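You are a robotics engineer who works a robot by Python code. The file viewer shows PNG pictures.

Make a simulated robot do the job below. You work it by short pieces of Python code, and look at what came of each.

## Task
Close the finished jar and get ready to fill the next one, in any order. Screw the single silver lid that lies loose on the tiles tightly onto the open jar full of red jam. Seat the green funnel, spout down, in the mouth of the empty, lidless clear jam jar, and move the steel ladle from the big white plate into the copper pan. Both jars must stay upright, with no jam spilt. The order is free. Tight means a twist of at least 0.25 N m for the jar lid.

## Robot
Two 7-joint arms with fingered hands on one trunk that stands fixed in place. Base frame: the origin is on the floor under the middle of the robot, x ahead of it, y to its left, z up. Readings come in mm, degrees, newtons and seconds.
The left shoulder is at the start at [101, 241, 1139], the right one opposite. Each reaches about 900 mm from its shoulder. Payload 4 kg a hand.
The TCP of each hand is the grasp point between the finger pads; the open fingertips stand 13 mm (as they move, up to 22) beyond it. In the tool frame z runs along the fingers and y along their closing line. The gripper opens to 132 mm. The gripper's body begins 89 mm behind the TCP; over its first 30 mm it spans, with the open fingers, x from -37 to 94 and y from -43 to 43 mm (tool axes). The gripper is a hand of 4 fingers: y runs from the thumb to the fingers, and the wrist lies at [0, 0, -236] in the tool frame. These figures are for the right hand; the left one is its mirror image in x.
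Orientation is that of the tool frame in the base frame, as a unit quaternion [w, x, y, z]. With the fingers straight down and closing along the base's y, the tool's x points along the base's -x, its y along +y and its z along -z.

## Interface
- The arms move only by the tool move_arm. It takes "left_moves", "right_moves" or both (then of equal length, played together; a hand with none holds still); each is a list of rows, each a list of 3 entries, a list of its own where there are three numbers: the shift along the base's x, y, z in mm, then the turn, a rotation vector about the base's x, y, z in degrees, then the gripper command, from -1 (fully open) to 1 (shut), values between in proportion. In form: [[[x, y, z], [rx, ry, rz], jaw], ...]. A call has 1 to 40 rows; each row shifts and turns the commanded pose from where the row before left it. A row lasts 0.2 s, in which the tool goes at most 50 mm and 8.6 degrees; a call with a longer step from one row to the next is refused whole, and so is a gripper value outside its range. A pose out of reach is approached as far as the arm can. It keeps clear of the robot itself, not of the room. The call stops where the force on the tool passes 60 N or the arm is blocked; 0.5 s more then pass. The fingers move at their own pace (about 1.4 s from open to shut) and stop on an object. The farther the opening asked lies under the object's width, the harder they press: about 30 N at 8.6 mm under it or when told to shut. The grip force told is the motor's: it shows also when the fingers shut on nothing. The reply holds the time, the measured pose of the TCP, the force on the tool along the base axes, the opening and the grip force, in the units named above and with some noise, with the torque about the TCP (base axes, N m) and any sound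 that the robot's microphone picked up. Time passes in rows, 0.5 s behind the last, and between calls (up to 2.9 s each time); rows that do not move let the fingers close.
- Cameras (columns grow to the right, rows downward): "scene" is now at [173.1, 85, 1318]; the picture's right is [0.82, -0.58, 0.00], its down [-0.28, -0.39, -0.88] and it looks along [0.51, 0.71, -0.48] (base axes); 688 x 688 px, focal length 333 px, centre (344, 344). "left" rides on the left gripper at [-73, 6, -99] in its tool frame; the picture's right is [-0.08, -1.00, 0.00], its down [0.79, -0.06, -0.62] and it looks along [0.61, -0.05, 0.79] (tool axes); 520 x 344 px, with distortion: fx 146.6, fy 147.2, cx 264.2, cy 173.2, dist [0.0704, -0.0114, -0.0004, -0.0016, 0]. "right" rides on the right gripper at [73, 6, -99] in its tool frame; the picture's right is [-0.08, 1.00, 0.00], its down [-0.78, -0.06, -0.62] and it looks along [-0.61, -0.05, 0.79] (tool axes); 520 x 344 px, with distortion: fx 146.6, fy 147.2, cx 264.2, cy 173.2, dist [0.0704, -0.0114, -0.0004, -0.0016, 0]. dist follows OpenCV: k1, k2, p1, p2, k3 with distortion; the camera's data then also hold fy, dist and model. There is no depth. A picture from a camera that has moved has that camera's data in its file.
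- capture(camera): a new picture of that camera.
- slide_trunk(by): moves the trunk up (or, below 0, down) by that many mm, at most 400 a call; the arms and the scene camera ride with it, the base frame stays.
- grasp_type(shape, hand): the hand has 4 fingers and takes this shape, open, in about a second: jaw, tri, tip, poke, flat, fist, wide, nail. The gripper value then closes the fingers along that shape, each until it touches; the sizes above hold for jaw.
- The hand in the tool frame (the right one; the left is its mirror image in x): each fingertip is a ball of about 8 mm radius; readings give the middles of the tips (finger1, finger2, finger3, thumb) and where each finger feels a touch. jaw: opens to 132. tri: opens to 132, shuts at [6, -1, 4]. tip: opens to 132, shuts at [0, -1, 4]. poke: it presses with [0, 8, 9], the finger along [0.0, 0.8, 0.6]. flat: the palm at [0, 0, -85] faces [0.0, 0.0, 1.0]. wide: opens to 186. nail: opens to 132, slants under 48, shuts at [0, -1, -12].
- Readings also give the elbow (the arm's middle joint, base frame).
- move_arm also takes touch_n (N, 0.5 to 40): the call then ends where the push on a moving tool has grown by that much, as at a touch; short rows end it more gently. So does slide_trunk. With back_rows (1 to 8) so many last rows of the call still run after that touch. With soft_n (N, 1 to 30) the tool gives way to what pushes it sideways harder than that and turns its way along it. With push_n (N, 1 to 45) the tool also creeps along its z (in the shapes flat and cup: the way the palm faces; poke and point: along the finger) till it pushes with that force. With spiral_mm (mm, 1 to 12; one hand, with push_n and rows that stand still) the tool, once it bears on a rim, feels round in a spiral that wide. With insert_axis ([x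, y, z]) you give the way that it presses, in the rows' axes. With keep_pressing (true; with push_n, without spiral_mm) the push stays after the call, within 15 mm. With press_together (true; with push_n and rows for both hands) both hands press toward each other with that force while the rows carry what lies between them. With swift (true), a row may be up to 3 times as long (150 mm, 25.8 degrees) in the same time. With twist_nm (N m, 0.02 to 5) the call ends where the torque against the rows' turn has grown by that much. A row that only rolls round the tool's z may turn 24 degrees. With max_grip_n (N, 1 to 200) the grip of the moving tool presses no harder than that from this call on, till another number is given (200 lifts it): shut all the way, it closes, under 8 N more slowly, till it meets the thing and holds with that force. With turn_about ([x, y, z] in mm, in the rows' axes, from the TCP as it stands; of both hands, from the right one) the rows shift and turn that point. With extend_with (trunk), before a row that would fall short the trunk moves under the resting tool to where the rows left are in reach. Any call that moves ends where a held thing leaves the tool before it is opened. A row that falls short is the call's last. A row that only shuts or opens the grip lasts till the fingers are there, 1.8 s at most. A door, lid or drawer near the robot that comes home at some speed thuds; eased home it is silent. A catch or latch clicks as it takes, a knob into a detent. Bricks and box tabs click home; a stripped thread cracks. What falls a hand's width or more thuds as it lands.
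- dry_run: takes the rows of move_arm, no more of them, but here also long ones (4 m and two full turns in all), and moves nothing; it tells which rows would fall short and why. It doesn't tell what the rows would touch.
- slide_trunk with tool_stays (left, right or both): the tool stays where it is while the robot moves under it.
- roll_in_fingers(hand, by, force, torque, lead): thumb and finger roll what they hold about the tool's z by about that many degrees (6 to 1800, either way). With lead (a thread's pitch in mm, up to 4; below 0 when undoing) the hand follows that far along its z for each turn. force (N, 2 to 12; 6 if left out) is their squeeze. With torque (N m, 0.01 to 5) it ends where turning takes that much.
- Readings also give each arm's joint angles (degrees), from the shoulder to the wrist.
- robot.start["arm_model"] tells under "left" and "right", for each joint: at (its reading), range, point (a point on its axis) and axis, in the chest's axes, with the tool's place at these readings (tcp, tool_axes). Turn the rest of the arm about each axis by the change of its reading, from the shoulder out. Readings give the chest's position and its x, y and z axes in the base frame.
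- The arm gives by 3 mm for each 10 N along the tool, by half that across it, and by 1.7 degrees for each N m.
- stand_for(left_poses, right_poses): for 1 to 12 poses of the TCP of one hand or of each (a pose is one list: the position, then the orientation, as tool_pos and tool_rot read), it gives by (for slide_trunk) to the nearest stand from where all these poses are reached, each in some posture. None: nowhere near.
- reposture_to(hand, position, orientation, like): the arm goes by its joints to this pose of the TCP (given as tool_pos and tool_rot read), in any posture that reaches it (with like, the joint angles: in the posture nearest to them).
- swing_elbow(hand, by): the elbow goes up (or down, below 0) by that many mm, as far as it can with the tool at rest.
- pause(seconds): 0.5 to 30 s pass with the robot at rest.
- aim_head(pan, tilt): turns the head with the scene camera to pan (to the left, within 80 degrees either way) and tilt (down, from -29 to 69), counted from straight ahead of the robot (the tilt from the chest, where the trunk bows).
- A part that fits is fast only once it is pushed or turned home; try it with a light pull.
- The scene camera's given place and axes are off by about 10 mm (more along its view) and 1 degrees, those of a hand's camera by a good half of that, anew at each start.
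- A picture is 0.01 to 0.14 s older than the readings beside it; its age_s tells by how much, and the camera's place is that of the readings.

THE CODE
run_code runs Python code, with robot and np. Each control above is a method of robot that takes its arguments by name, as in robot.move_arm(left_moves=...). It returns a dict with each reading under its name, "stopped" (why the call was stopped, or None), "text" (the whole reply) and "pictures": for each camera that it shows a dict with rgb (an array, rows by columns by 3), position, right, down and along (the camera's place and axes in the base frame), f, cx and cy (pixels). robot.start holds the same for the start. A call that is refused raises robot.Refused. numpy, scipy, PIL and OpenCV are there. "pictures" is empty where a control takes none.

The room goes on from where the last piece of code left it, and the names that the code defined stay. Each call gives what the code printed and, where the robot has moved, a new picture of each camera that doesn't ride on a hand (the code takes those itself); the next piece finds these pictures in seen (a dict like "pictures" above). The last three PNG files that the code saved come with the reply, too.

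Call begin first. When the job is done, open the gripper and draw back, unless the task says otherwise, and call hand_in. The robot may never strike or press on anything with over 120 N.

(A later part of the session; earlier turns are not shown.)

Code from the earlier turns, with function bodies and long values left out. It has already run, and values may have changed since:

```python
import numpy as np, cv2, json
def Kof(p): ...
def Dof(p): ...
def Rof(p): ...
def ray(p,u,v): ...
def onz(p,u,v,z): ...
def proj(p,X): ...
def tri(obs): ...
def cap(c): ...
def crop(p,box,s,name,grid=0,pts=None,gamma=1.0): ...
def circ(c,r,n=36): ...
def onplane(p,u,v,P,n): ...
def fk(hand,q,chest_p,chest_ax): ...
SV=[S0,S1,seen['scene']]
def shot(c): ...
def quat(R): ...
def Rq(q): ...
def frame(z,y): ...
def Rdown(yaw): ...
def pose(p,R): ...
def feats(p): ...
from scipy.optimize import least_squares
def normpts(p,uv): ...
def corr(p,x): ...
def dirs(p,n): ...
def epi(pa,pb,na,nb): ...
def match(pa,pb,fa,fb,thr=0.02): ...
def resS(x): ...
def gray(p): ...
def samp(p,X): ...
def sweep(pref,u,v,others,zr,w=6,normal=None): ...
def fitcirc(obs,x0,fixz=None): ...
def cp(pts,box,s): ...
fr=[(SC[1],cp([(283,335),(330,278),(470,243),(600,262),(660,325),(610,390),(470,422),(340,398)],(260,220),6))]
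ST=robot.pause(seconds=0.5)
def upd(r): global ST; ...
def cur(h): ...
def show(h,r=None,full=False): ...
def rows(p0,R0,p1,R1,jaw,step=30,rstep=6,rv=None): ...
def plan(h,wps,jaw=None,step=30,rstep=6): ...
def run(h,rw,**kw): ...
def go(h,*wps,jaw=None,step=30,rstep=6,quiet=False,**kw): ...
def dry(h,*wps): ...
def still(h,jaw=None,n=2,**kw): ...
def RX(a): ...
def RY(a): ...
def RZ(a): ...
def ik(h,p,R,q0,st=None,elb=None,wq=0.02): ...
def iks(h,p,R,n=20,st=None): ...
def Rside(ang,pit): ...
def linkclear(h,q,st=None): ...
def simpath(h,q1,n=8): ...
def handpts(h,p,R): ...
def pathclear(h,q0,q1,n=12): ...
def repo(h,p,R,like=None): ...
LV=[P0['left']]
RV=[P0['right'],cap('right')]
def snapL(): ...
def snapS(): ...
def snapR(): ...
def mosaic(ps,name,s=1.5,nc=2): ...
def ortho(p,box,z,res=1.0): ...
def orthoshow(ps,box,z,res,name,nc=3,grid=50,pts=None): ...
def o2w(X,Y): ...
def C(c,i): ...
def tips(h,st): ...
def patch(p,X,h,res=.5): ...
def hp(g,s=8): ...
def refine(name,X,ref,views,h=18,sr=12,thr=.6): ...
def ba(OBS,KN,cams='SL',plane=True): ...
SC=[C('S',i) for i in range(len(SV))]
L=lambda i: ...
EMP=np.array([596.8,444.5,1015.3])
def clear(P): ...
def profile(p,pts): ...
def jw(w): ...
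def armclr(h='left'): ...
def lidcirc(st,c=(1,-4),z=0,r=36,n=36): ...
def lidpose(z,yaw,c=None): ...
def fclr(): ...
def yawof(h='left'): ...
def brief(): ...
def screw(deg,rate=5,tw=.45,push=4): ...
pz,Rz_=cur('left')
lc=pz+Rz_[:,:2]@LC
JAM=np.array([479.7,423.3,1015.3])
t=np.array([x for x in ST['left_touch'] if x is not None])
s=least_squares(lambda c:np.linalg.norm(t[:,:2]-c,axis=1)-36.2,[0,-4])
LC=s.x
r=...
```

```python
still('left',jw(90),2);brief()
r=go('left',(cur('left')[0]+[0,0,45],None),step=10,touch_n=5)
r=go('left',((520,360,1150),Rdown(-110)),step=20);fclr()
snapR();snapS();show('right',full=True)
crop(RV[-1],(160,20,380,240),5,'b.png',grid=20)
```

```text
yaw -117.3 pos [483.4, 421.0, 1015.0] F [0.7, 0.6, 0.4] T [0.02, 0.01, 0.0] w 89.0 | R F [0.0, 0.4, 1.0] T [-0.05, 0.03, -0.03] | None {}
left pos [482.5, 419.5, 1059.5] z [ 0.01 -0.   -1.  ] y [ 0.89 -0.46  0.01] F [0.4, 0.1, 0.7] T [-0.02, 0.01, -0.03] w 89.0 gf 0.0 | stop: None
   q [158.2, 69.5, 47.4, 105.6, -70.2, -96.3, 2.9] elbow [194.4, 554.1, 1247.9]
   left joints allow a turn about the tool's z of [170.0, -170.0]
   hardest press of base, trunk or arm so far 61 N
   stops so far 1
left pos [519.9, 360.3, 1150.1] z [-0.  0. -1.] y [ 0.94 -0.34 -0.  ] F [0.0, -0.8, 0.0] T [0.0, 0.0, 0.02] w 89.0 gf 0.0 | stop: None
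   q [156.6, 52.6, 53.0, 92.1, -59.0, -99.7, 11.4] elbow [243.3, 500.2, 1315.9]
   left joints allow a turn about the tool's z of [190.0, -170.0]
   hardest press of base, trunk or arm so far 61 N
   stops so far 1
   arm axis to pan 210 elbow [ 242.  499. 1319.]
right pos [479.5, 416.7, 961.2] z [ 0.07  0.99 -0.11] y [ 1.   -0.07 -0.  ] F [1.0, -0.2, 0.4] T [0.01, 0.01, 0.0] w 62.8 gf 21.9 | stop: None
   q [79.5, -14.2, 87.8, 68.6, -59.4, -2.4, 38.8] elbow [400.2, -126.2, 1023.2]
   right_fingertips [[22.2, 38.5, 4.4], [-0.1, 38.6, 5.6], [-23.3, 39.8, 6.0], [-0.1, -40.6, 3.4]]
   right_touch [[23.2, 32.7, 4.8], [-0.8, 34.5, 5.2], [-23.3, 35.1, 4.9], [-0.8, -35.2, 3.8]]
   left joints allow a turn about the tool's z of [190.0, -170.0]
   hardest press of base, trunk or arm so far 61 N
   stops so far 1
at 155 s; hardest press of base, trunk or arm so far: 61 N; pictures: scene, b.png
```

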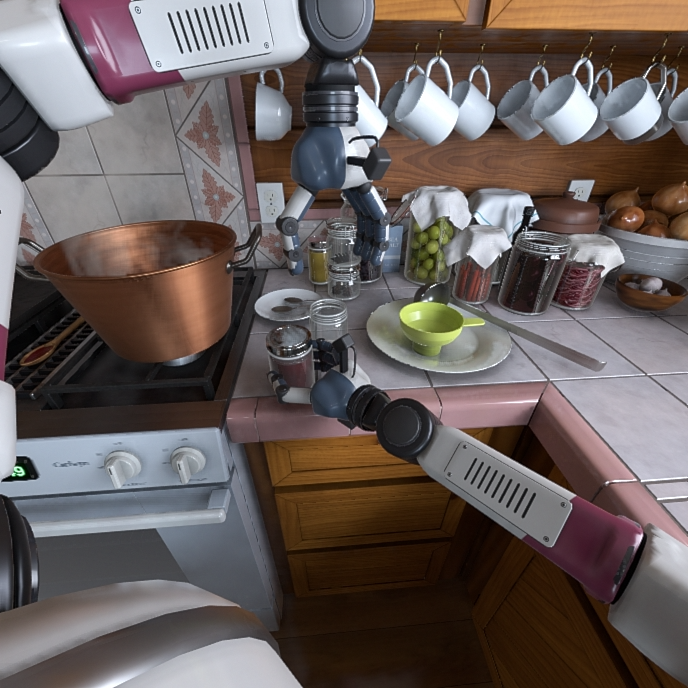

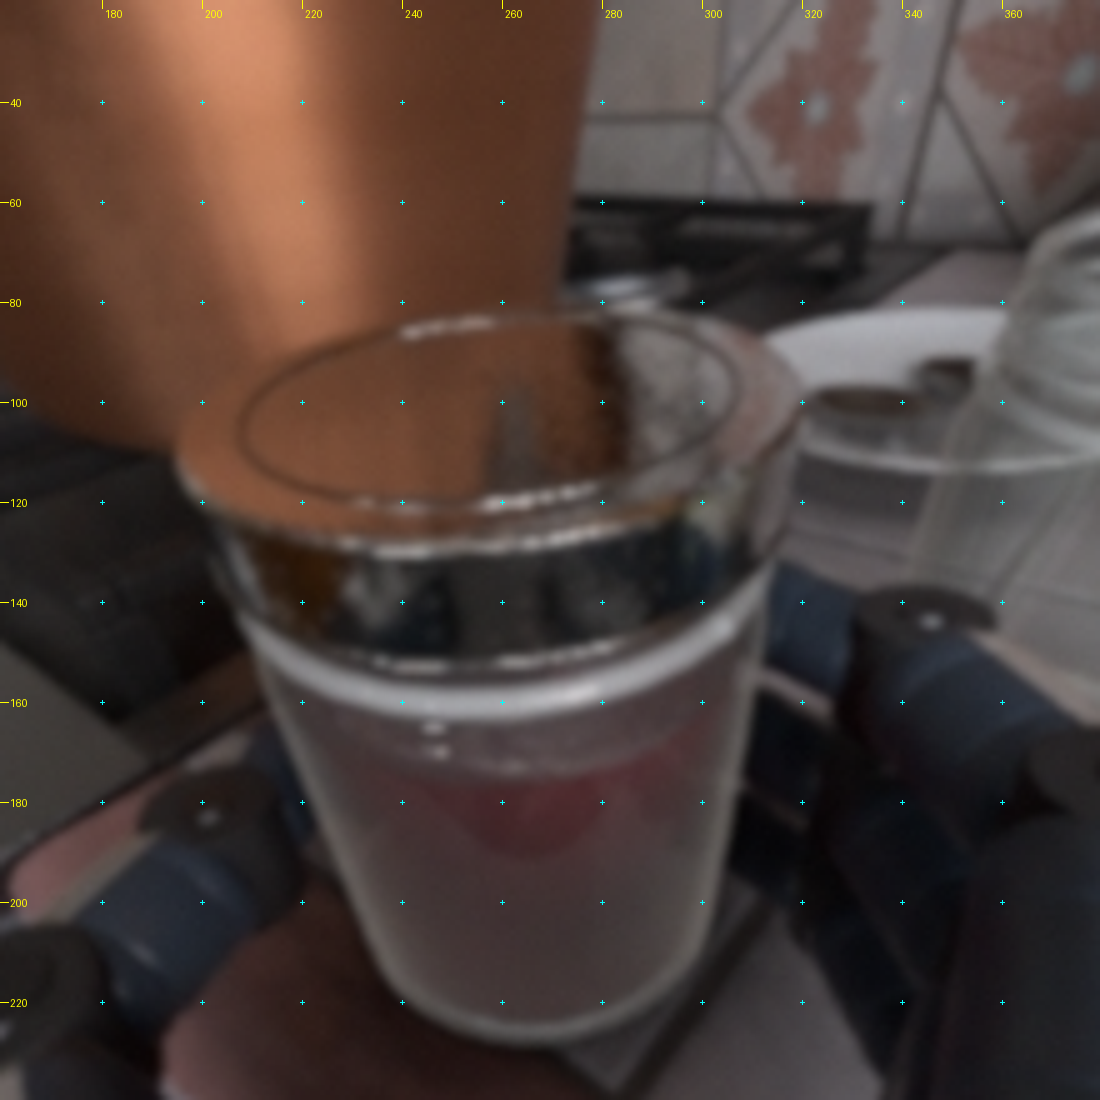

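```python
still('right',jw(98),2);show('right')
p,R=cur('right')
r=go('right',(p+[-1,-22,12],Rside(83,6)),step=6,rstep=1.5,touch_n=4)
r=upd(robot.swing_elbow(hand='right',by=100));show('right')
r=go('right',((468,355,1010),Rside(80,8)),step=10,touch_n=5)
if ST['right_elbow'][2]<1110: r=upd(robot.swing_elbow(hand='right',by=70));show('right')
if ST['right_elbow'][2]>1080 and not r['stopped']:
    r=go('right',((470,270,1070),Rside(76,12)),step=20)
```

```text
right pos [479.5, 416.7, 961.2] z [ 0.07  0.99 -0.11] y [ 1.   -0.07 -0.  ] F [0.3, 0.7, -0.1] T [-0.01, -0.02, 0.0] w 96.6 gf 0.1 | stop: None
   q [79.4, -14.2, 87.9, 68.5, -59.5, -2.4, 38.7] elbow [400.5, -128.6, 1021.8]
   right_mean force [-0.08, -0.04, -0.01]
   right joints allow a turn about the tool's z of [250.0, -230.0]
   hardest press of base, trunk or arm so far 61 N
   stops so far 1
right pos [478.7, 395.0, 973.8] z [ 0.12  0.99 -0.1 ] y [ 0.99 -0.12 -0.  ] F [0.1, 0.5, 0.4] T [-0.01, -0.01, -0.01] w 96.7 gf 0.2 | stop: None
   q [90.2, -11.1, 76.8, 77.3, -50.2, 10.5, 43.4] elbow [423.3, -146.6, 1073.5]
   right joints allow a turn about the tool's z of [270.0, -40.0]
   hardest press of base, trunk or arm so far 61 N
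   stops so far 1
right pos [478.2, 395.3, 973.8] z [ 0.12  0.99 -0.1 ] y [ 0.99 -0.12 -0.  ] F [-0.1, -0.3, -0.4] T [-0.01, 0.01, 0.01] w 96.7 gf 0.0 | stop: None
   q [100.3, -14.3, 65.6, 77.6, -60.0, 19.6, 66.9] elbow [427.5, -128.3, 1121.9]
   right hand out of reach, approached as far as the arm can row 1
   hardest press of base, trunk or arm so far 61 N
   stops so far 1
right pos [470.4, 354.1, 1007.3] z [ 0.17  0.98 -0.14] y [ 0.98 -0.17  0.  ] F [0.4, -0.7, -0.1] T [0.01, -0.04, 0.01] w 96.7 gf 0.0 | stop: None
   q [113.5, -10.3, 61.3, 92.2, -40.9, 27.1, 59.0] elbow [425.6, -153.8, 1199.9]
   right joints allow a turn about the tool's z of [270.0, -20.0]
   hardest press of base, trunk or arm so far 61 N
   stops so far 1
right pos [468.3, 269.8, 1071.6] z [ 0.23  0.95 -0.21] y [ 0.97 -0.24  0.  ] F [0.3, -0.1, -0.1] T [0.01, 0.02, 0.01] w 96.7 gf 0.0 | stop: None
   q [130.5, 1.1, 59.8, 111.0, -27.6, 28.9, 57.0] elbow [405.7, -221.5, 1296.6]
   right joints allow a turn about the tool's z of [270.0, -70.0]
   hardest press of base, trunk or arm so far 61 N
   stops so far 1
at 164 s; hardest press of base, trunk or arm so far: 61 N; pictures: scene
```

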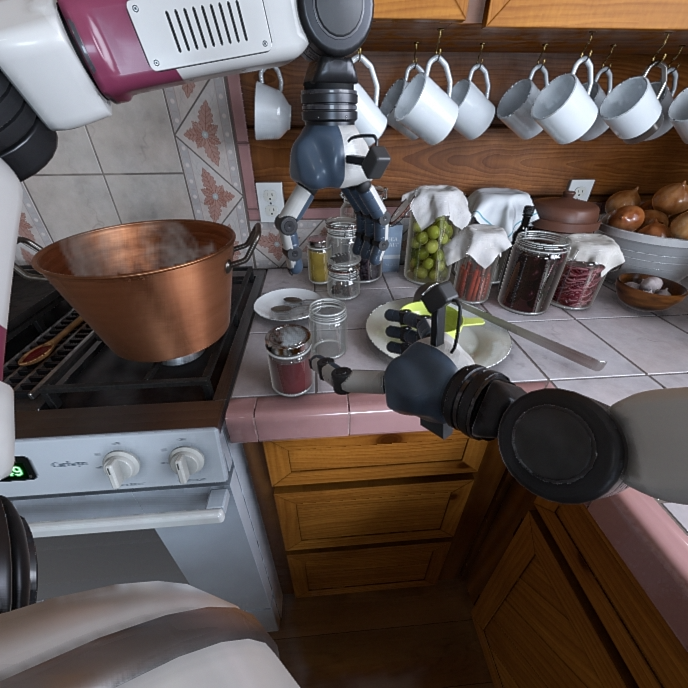

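```python
r=go('right',((520,100,1130),Rside(65,20)),((620,-70,1160),Rside(45,30)),step=25);snapR()
b7=((200,0),5.5);b6=((130,0),5.5);b3=((0,0),6);bs1=((260,220),6)
fun=fitcirc([(L(7),cp([(385,960),(420,1080),(520,1150),(630,1173),(730,1135),(783,1040),(450,868),(560,836),(680,872)],*b7)),
 (L(6),cp([(660,970),(700,1055),(790,1103),(870,1113),(960,1085),(1003,1010),(720,884),(820,860),(920,886)],*b6)),
 (L(3),cp([(476,420),(495,335),(620,290),(800,335),(520,570),(620,690),(1058,690)],*b3)),(SC[1],fr[0][1])],[745,310,985,62]);print('funnel rim',fun)
print('tab end',tri([(L(7),*cp([(392,703)],*b7)[0]),(L(6),*cp([(570,822)],*b6)[0]),(L(3),*cp([(268,145)],*b3)[0]),(SC[1],*cp([(775,320)],*bs1)[0])]))
sp=fitcirc([(L(7),cp([(553,905),(600,870),(660,888),(685,935),(640,965),(580,945)],*b7)),(L(3),cp([(858,520),(880,462),(950,495),(1005,600),(985,635),(910,605)],*b3))],[745,310,922,22]);print('spout inner bottom',sp)
print('spout outer',fitcirc([(SC[1],cp([(395,535),(430,558),(480,566),(530,556),(556,530)],*bs1))],[745,310,921,24],921))
pl=fitcirc([(L(7),cp([(170,780),(215,600),(350,480),(520,440),(720,495),(880,630),(960,810),(780,1168),(620,1197),(450,1160)],*b7)),(SC[1],cp([(103,430),(190,300),(200,560),(400,637),(600,642),(800,585),(935,440)],*bs1)),(L(6),cp([(405,800),(480,635),(700,560),(950,630),(1112,900),(850,1147)],*b6))],[775,305,935,137]);print('plate',pl)
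# ladle handle edges as planes through cameras
def lineplane(p,pts):
    D=np.array([ray(p,*uv)[1] for uv in pts]);n=np.linalg.svd(D)[2][-1];return p['position'],n
def line3(pls,ys):
    out=[]
    for y in ys:
        A=np.array([[n[0],n[2]] for o,n in pls]);b=np.array([n@o-n[1]*y for o,n in pls]);x=np.linalg.lstsq(A,b,rcond=None)[0];out.append([x[0],y,x[1],*np.abs(A@x-b)])
    return np.array(out)
far=[lineplane(L(7),cp([(303,0),(275,350),(250,600),(218,890)],*b7)),lineplane(L(6),cp([(85,10),(200,290),(385,670),(520,1010)],*b6)),lineplane(SC[1],cp([(620,222),(900,312),(1100,372),(1340,447)],*bs1))]
near=[lineplane(L(7),cp([(356,0),(318,350),(281,600),(240,885)],*b7)),lineplane(L(6),cp([(150,10),(265,290),(420,670),(540,1000)],*b6)),lineplane(SC[1],cp([(610,250),(900,355),(1100,425),(1340,503)],*bs1))]
print(line3(far,[20,100,200,300]));print(line3(near,[20,100,200,300]))
crop(RV[-1],(130,20,400,230),5,'a.png',grid=20)
```

```text
right pos [620.4, -66.5, 1160.3] z [ 0.61  0.61 -0.5 ] y [ 0.71 -0.71  0.  ] F [-0.6, -0.6, 0.6] T [0.01, 0.01, 0.01] w 96.7 gf 0.1 | stop: None
   q [166.7, 29.4, 30.1, 115.9, -12.9, -2.8, 59.9] elbow [252.6, -396.3, 1408.0]
   right joints allow a turn about the tool's z of [190.0, -290.0]
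   hardest press of base, trunk or arm so far 61 N
   stops so far 1
funnel rim (array([723.65, 296.72, 994.94,  59.97]), np.float64(1.5348849971094256))
tab end (array([796.91, 220.93, 980.03]), [0.3, 0.4, 0.4, 0.5])
spout inner bottom (array([722.6 , 296.24, 931.28,  21.45]), np.float64(1.6825212990907743))
spout outer (array([726.36, 298.44, 921.  ,  28.59]), np.float64(0.22897792869680111))
plate (array([771.48, 302.81, 943.26, 144.15]), np.float64(1.0272649367128692))
[[835.85  20.   954.21   0.7    0.9    0.22]
 [845.73 100.   957.62   0.44   0.57   0.14]
 [858.07 200.   961.89   0.13   0.16   0.04]
 [870.41 300.   966.15   0.19   0.25   0.06]]
[[832.86  20.   935.17   0.63   0.8    0.19]
 [842.59 100.   940.76   0.38   0.48   0.12]
 [854.76 200.   947.76   0.07   0.09   0.02]
 [866.92 300.   954.76   0.23   0.3    0.07]]
at 167 s; hardest press of base, trunk or arm so far: 61 N; pictures: scene, a.png
```

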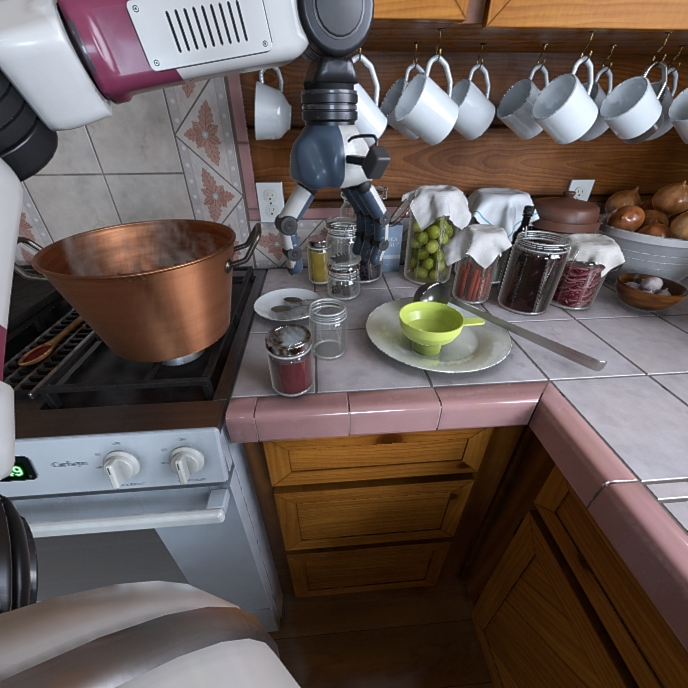

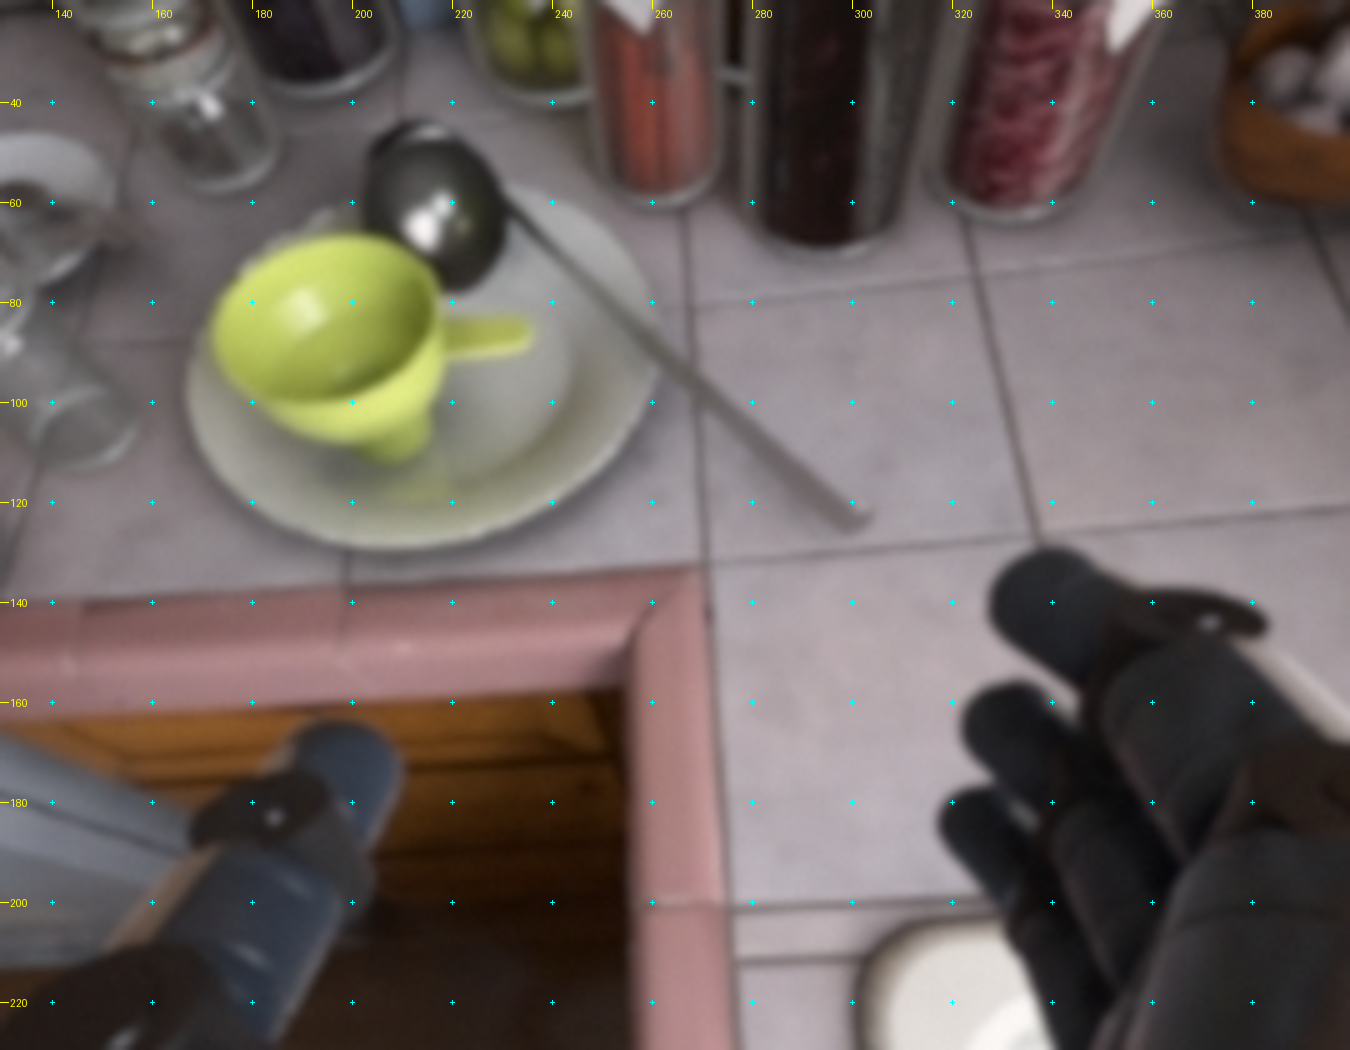

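```python
FUN=np.array([723.8,296.8,995.]);RF=Rdown(-185)
dry('left',((620,310,1110),Rdown(-150)),((FUN[0],FUN[1],1060),RF),((FUN[0],FUN[1],992),RF),((FUN[0],FUN[1],1110),RF),((EMP[0],EMP[1],1120),RF),((EMP[0],EMP[1],1060),RF))
print(ik('left',(FUN[0],FUN[1],1060),RF,[140,20,40,50,-50,-80,-60])[:2])
```

```text
every row is in reach
left fingertips at the last pose, as now bent (base frame): [[569.0, 394.0, 1054.0], [592.0, 392.0, 1055.0], [615.0, 390.0, 1055.0], [601.0, 500.0, 1058.0]]
(array([128.17,  18.03,  44.4 ,  38.07, -46.38, -90.43, -85.42]), np.float64(0.01650432599979752))
at 167 s; hardest press of base, trunk or arm so far: 61 N; pictures: scene
```

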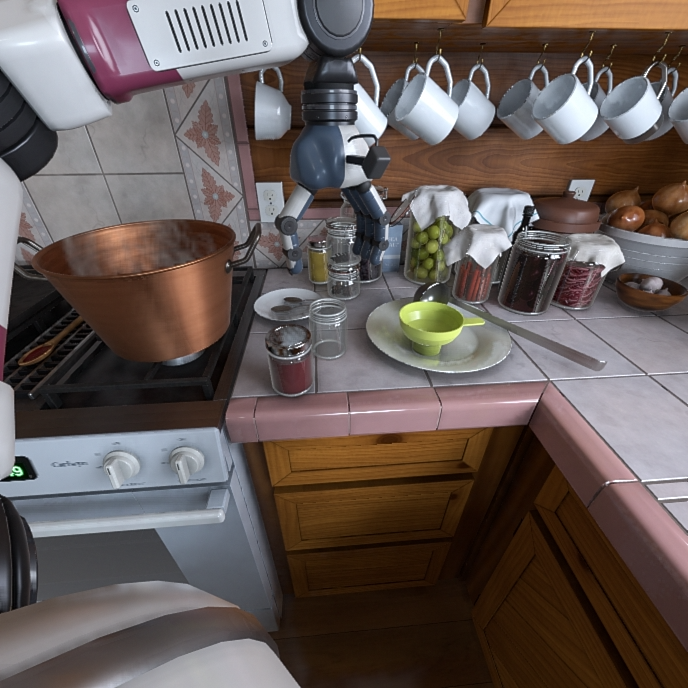

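```python
r=go('left',((620,310,1110),Rdown(-150)),((FUN[0],FUN[1],1045),RF),jaw=-1,step=20)
snapL();snapS();armclr()
crop(L(len(LV)-1),(130,40,410,280),5,'a.png',grid=20,pts=[circ(FUN,60),circ([*FUN[:2],922],24),tips('left',ST)])
```

```text
left pos [723.3, 298.8, 1044.3] z [-0.  0. -1.] y [-0.09 -1.   -0.  ] F [0.1, 0.2, 0.4] T [0.01, -0.02, 0.02] w 131.8 gf 0.0 | stop: None
   q [122.4, 21.9, 63.0, 39.2, -63.6, -94.3, -81.7] elbow [409.5, 343.9, 1245.4]
   left joints allow a turn about the tool's z of [90.0, -260.0]
   hardest press of base, trunk or arm so far 61 N
   stops so far 1
   link clearance pan,cab [216. 201.] wrist [ 725.  297. 1282.]
at 171 s; hardest press of base, trunk or arm so far: 61 N; pictures: scene, a.png
```

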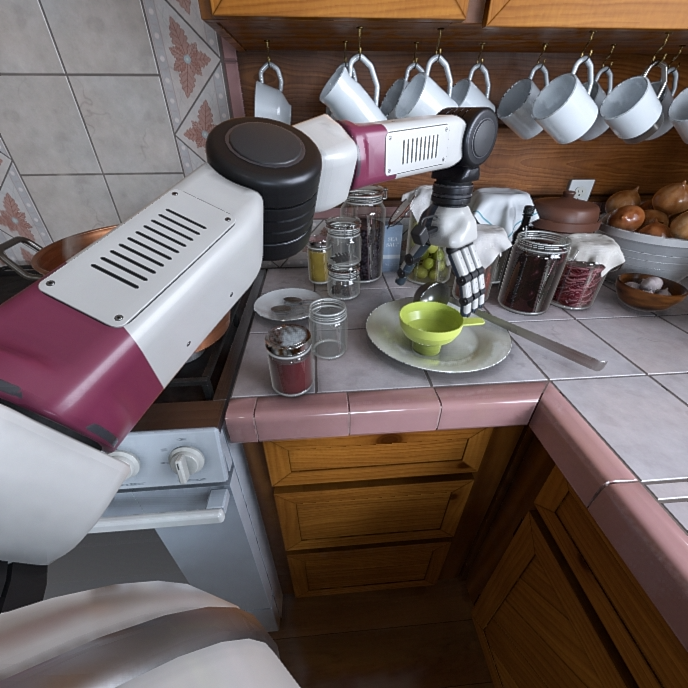

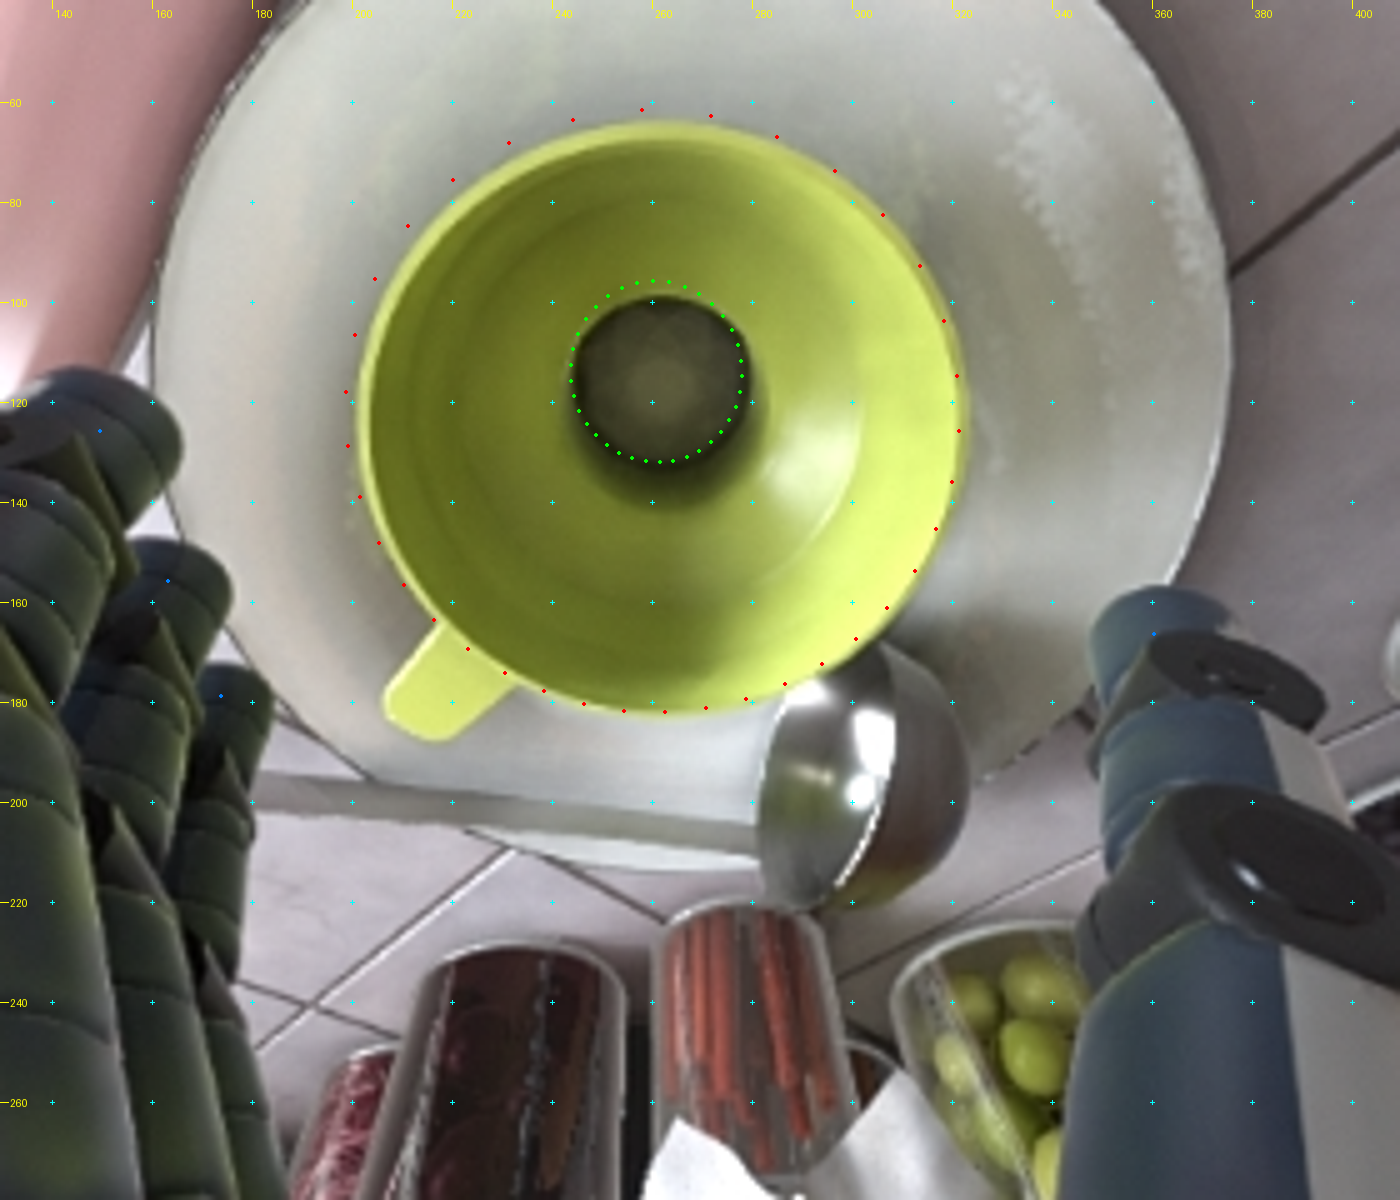

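```python
FUN=np.array([724.8,298.4,995.])
pf=np.array([FUN[0],FUN[1],0])+RF[:,1]*1.0
r=go('left',((pf[0],pf[1],1012),RF),step=8,touch_n=3)
r=run('left',[[[0,0,-4],[0,0,0],-1]]*5,touch_n=2.5);show('left',full=True)
snapL();print(tips('left',ST))
crop(L(len(LV)-1),(110,50,420,290),4.5,'a.png',grid=20,pts=[circ(FUN,60),circ([*FUN[:2],922],24),tips('left',ST)])
```

```text
left pos [725.7, 295.8, 1012.8] z [ 0. -0. -1.] y [-0.09 -1.    0.  ] F [-0.3, -0.3, -0.2] T [0.01, 0.02, -0.03] w 131.8 gf 0.0 | stop: None
   q [120.7, 23.5, 61.9, 43.3, -63.5, -89.8, -79.7] elbow [415.7, 352.2, 1232.9]
   left joints allow a turn about the tool's z of [90.0, -260.0]
   hardest press of base, trunk or arm so far 61 N
   stops so far 1
left pos [725.2, 296.0, 991.9] z [ 0. -0. -1.] y [-0.09 -1.   -0.  ] F [1.1, 0.0, 0.1] T [-0.01, -0.05, -0.06] w 131.8 gf 0.0 | stop: None
   q [119.5, 24.1, 61.2, 44.9, -63.5, -87.5, -79.1] elbow [412.3, 358.6, 1231.9]
   left_fingertips [[-22.4, 74.1, 4.7], [-0.2, 74.0, 5.2], [23.3, 74.4, 6.7], [-0.3, -76.4, 4.4]]
   left joints allow a turn about the tool's z of [90.0, -260.0]
   hardest press of base, trunk or arm so far 61 N
   stops so far 1
[[696.28 224.26 986.85]
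 [718.41 222.4  986.39]
 [741.78 219.94 984.94]
 [731.53 372.23 987.21]]
at 175 s; hardest press of base, trunk or arm so far: 61 N; pictures: scene, a.png
```

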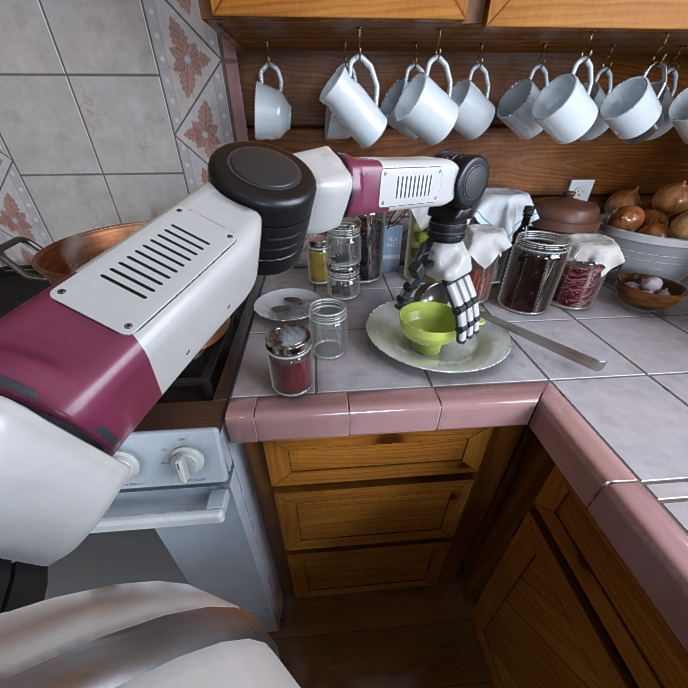

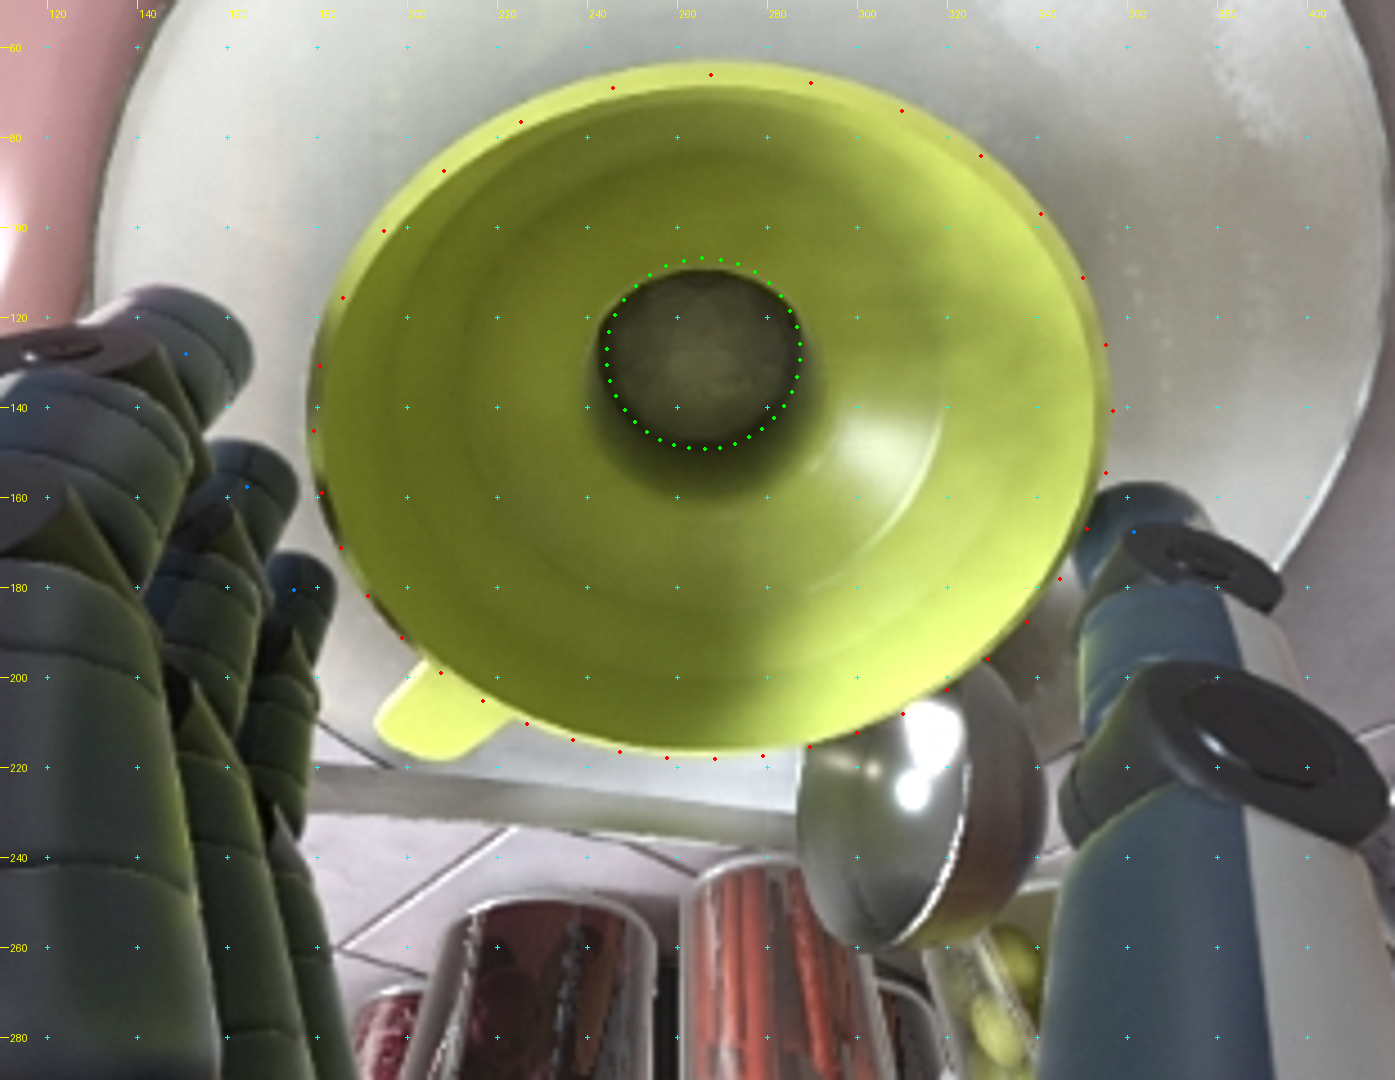

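```python
LV_fun0=len(LV)-1
still('left',1.0,3,max_grip_n=6);upd(robot.pause(seconds=.7));show('left',full=True)
still('left',1.0,2,max_grip_n=10);upd(robot.pause(seconds=.7));show('left',full=True)
r=go('left',(cur('left')[0]+[0,0,25],None),step=5)
snapL();show('left',full=True)
t=np.array([x for x in ST['left_touch'] if x is not None])
s=least_squares(lambda c:np.linalg.norm(t[:,:2]-c[:2],axis=1)-c[2],[0,-2,60]);print(s.x,s.fun)
crop(L(len(LV)-1),(110,50,420,290),4.5,'a.png',grid=20,pts=[lidcirc(ST,s.x[:2],-3,60),tips('left',ST)])
```

```text
left pos [725.1, 296.1, 991.7] z [ 0. -0. -1.] y [-0.09 -1.   -0.  ] F [-0.2, -0.6, 0.2] T [0.04, 0.0, 0.01] w 109.5 gf 5.9 | stop: None
   q [119.5, 24.2, 61.2, 44.9, -63.5, -87.5, -79.1] elbow [412.3, 358.6, 1231.9]
   left_mean force [-0.08, -0.23, 0.01]
   left_fingertips [[-23.5, 59.0, 5.2], [-0.2, 63.5, 6.3], [23.9, 60.9, 6.4], [0.1, -67.9, 3.5]]
   left_touch [[-19.9, 53.1, 5.7], [-1.0, 58.0, 0.1], [19.4, 54.9, 3.1], [1.2, -60.5, -2.8]]
   hardest press of base, trunk or arm so far 61 N
   stops so far 1
left pos [725.1, 296.2, 991.5] z [ 0. -0. -1.] y [-0.09 -1.    0.  ] F [-0.4, 0.7, 0.2] T [-0.01, 0.0, 0.01] w 108.2 gf 9.9 | stop: None
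   q [119.4, 24.2, 61.2, 45.0, -63.5, -87.4, -79.1] elbow [412.3, 358.6, 1231.9]
   left_mean force [-0.2, 0.01, 0.12]
   left_fingertips [[-23.5, 59.0, 5.2], [-0.2, 63.5, 6.3], [23.9, 60.9, 6.4], [0.4, -66.5, 3.9]]
   left_touch [[-20.7, 53.0, 5.0], [-1.2, 57.4, 1.8], [19.5, 55.1, 3.6], [0.9, -60.2, -2.9]]
   hardest press of base, trunk or arm so far 61 N
   stops so far 1
left pos [724.8, 294.6, 1017.8] z [ 0. -0. -1.] y [-0.09 -1.    0.  ] F [1.1, 0.5, -1.1] T [-0.01, -0.01, 0.0] w 108.2 gf 10.0 | stop: None
   q [121.4, 23.1, 61.0, 42.8, -62.5, -90.1, -80.1] elbow [409.7, 351.0, 1238.4]
   left_touch [[-20.9, 53.1, 4.9], [-0.9, 57.0, 2.1], [18.7, 54.8, 4.0], [1.8, -60.1, -2.7]]
   left joints allow a turn about the tool's z of [90.0, -260.0]
   hardest press of base, trunk or arm so far 61 N
   stops so far 1
left pos [724.9, 294.5, 1017.7] z [ 0. -0. -1.] y [-0.09 -1.    0.  ] F [-0.1, -0.3, -0.1] T [0.01, -0.03, -0.01] w 108.2 gf 9.9 | stop: None
   q [121.4, 23.1, 61.1, 42.7, -62.5, -90.1, -80.1] elbow [409.7, 351.0, 1238.4]
   left_mean force [0.32, 0.16, -0.26]
   left_fingertips [[-23.5, 59.0, 5.2], [-0.2, 63.5, 6.3], [23.9, 60.9, 6.4], [0.4, -66.5, 3.9]]
   left_touch [[-21.4, 53.4, 5.2], [-0.4, 56.6, 1.8], [19.7, 54.3, 3.7], [0.5, -60.4, -3.4]]
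   hardest press of base, trunk or arm so far 61 N
   stops so far 1
[ 0.34 -1.6  58.82] [ 0.31 -0.62  0.33 -0.02]
at 181 s; hardest press of base, trunk or arm so far: 61 N; pictures: scene, a.png
```

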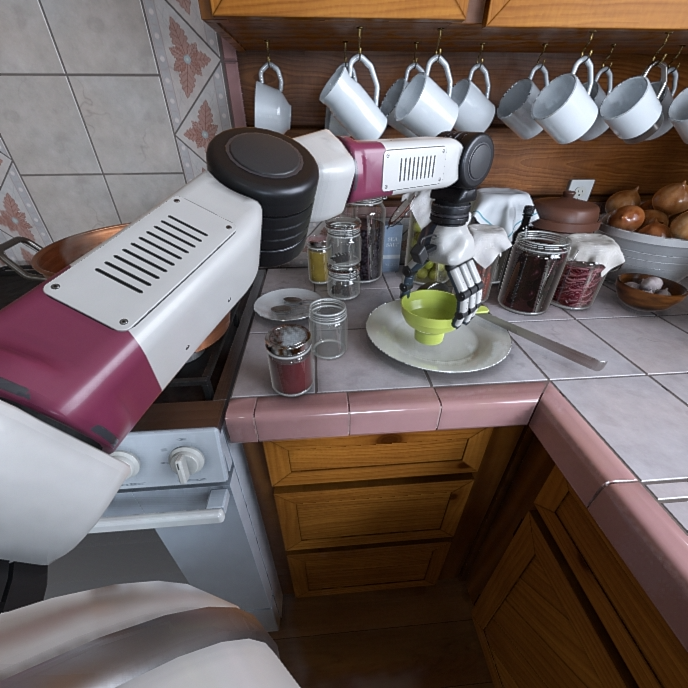

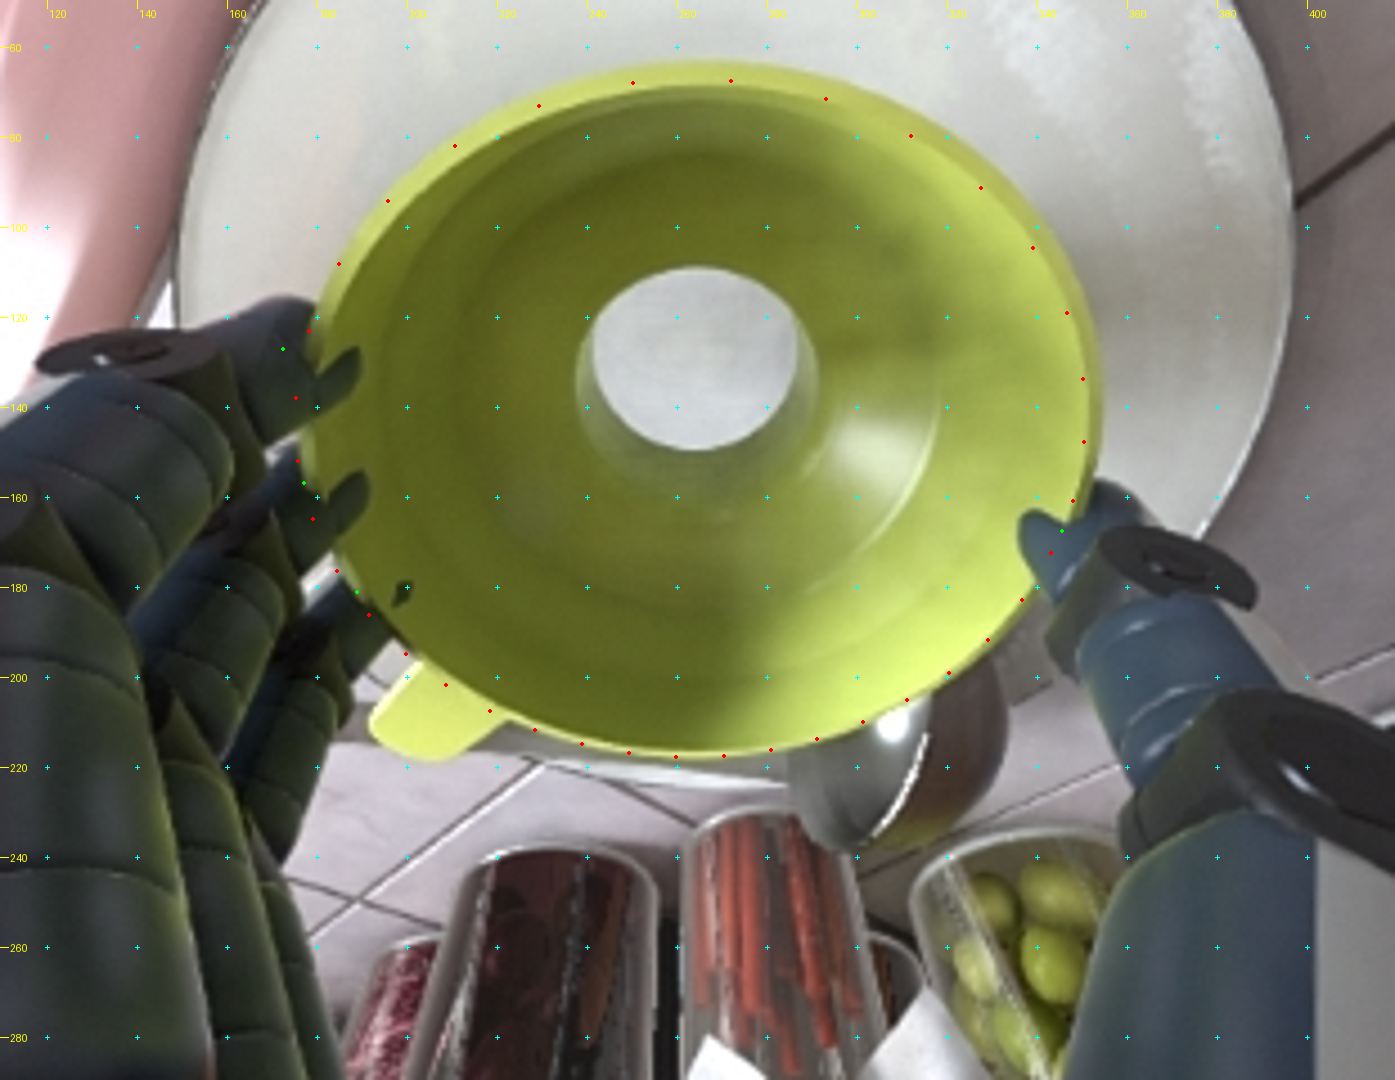

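```python
FC=np.array([0.3,-1.8])
def funpose(z,R=RF): return np.array([EMP[0],EMP[1],z])-R[:,:2]@FC,R
r=go('left',((710,295,1075),RF),((660,330,1125),RF),funpose(1125),step=15)
r=go('left',funpose(1105),step=8,touch_n=3);armclr();fclr()
robot.aim_head(pan=42,tilt=28)
snapL();snapS()
sp=lidcirc(ST,FC,70.5,25);print(sp.mean(0))
ps=C('S',len(SV)-1);uv=proj(ps,EMP)[0].astype(int)
crop(ps,(uv[0]-60,uv[1]-70,uv[0]+60,uv[1]+60),9,'b.png',grid=20,pts=[circ(EMP,33),sp])
crop(L(len(LV)-1),(200,70,330,190),9,'a.png',grid=20,pts=[circ(EMP,33),sp,circ([*EMP[:2],918],33)])
```

```text
left pos [596.1, 443.3, 1123.3] z [-0.   -0.01 -1.  ] y [-0.08 -1.    0.01] F [0.1, -0.4, -1.9] T [-0.05, 0.0, -0.02] w 108.1 gf 9.3 | stop: None
   q [141.6, 50.4, 59.8, 68.2, -67.7, -101.6, -81.2] elbow [291.4, 488.0, 1285.1]
   left_touch [[-21.0, 53.7, 5.2], [-1.1, 57.3, 1.4], [18.9, 55.2, 3.7], [0.8, -60.1, -2.8]]
   left joints allow a turn about the tool's z of [90.0, -320.0]
   hardest press of base, trunk or arm so far 61 N
   stops so far 1
left pos [597.5, 443.1, 1105.2] z [ 0.  0. -1.] y [-0.09 -1.   -0.  ] F [-0.9, 0.1, -1.2] T [-0.01, 0.0, -0.02] w 108.1 gf 10.3 | stop: None
   q [140.9, 51.6, 58.9, 70.9, -68.4, -99.2, -80.6] elbow [288.2, 494.8, 1278.5]
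   left_touch [[-20.4, 52.7, 5.1], [-1.6, 57.2, 2.4], [19.5, 55.4, 3.6], [1.4, -59.2, -3.1]]
   left joints allow a turn about the tool's z of [90.0, -260.0]
   hardest press of base, trunk or arm so far 61 N
   stops so far 1
   link clearance pan,cab [ 82. 156.] wrist [ 597.  444. 1343.]
   arm axis to pan 166 elbow [ 289.  494. 1280.]
[ 597.93  445.4  1034.61]
at 188 s; hardest press of base, trunk or arm so far: 61 N; pictures: scene, b.png, a.png
```

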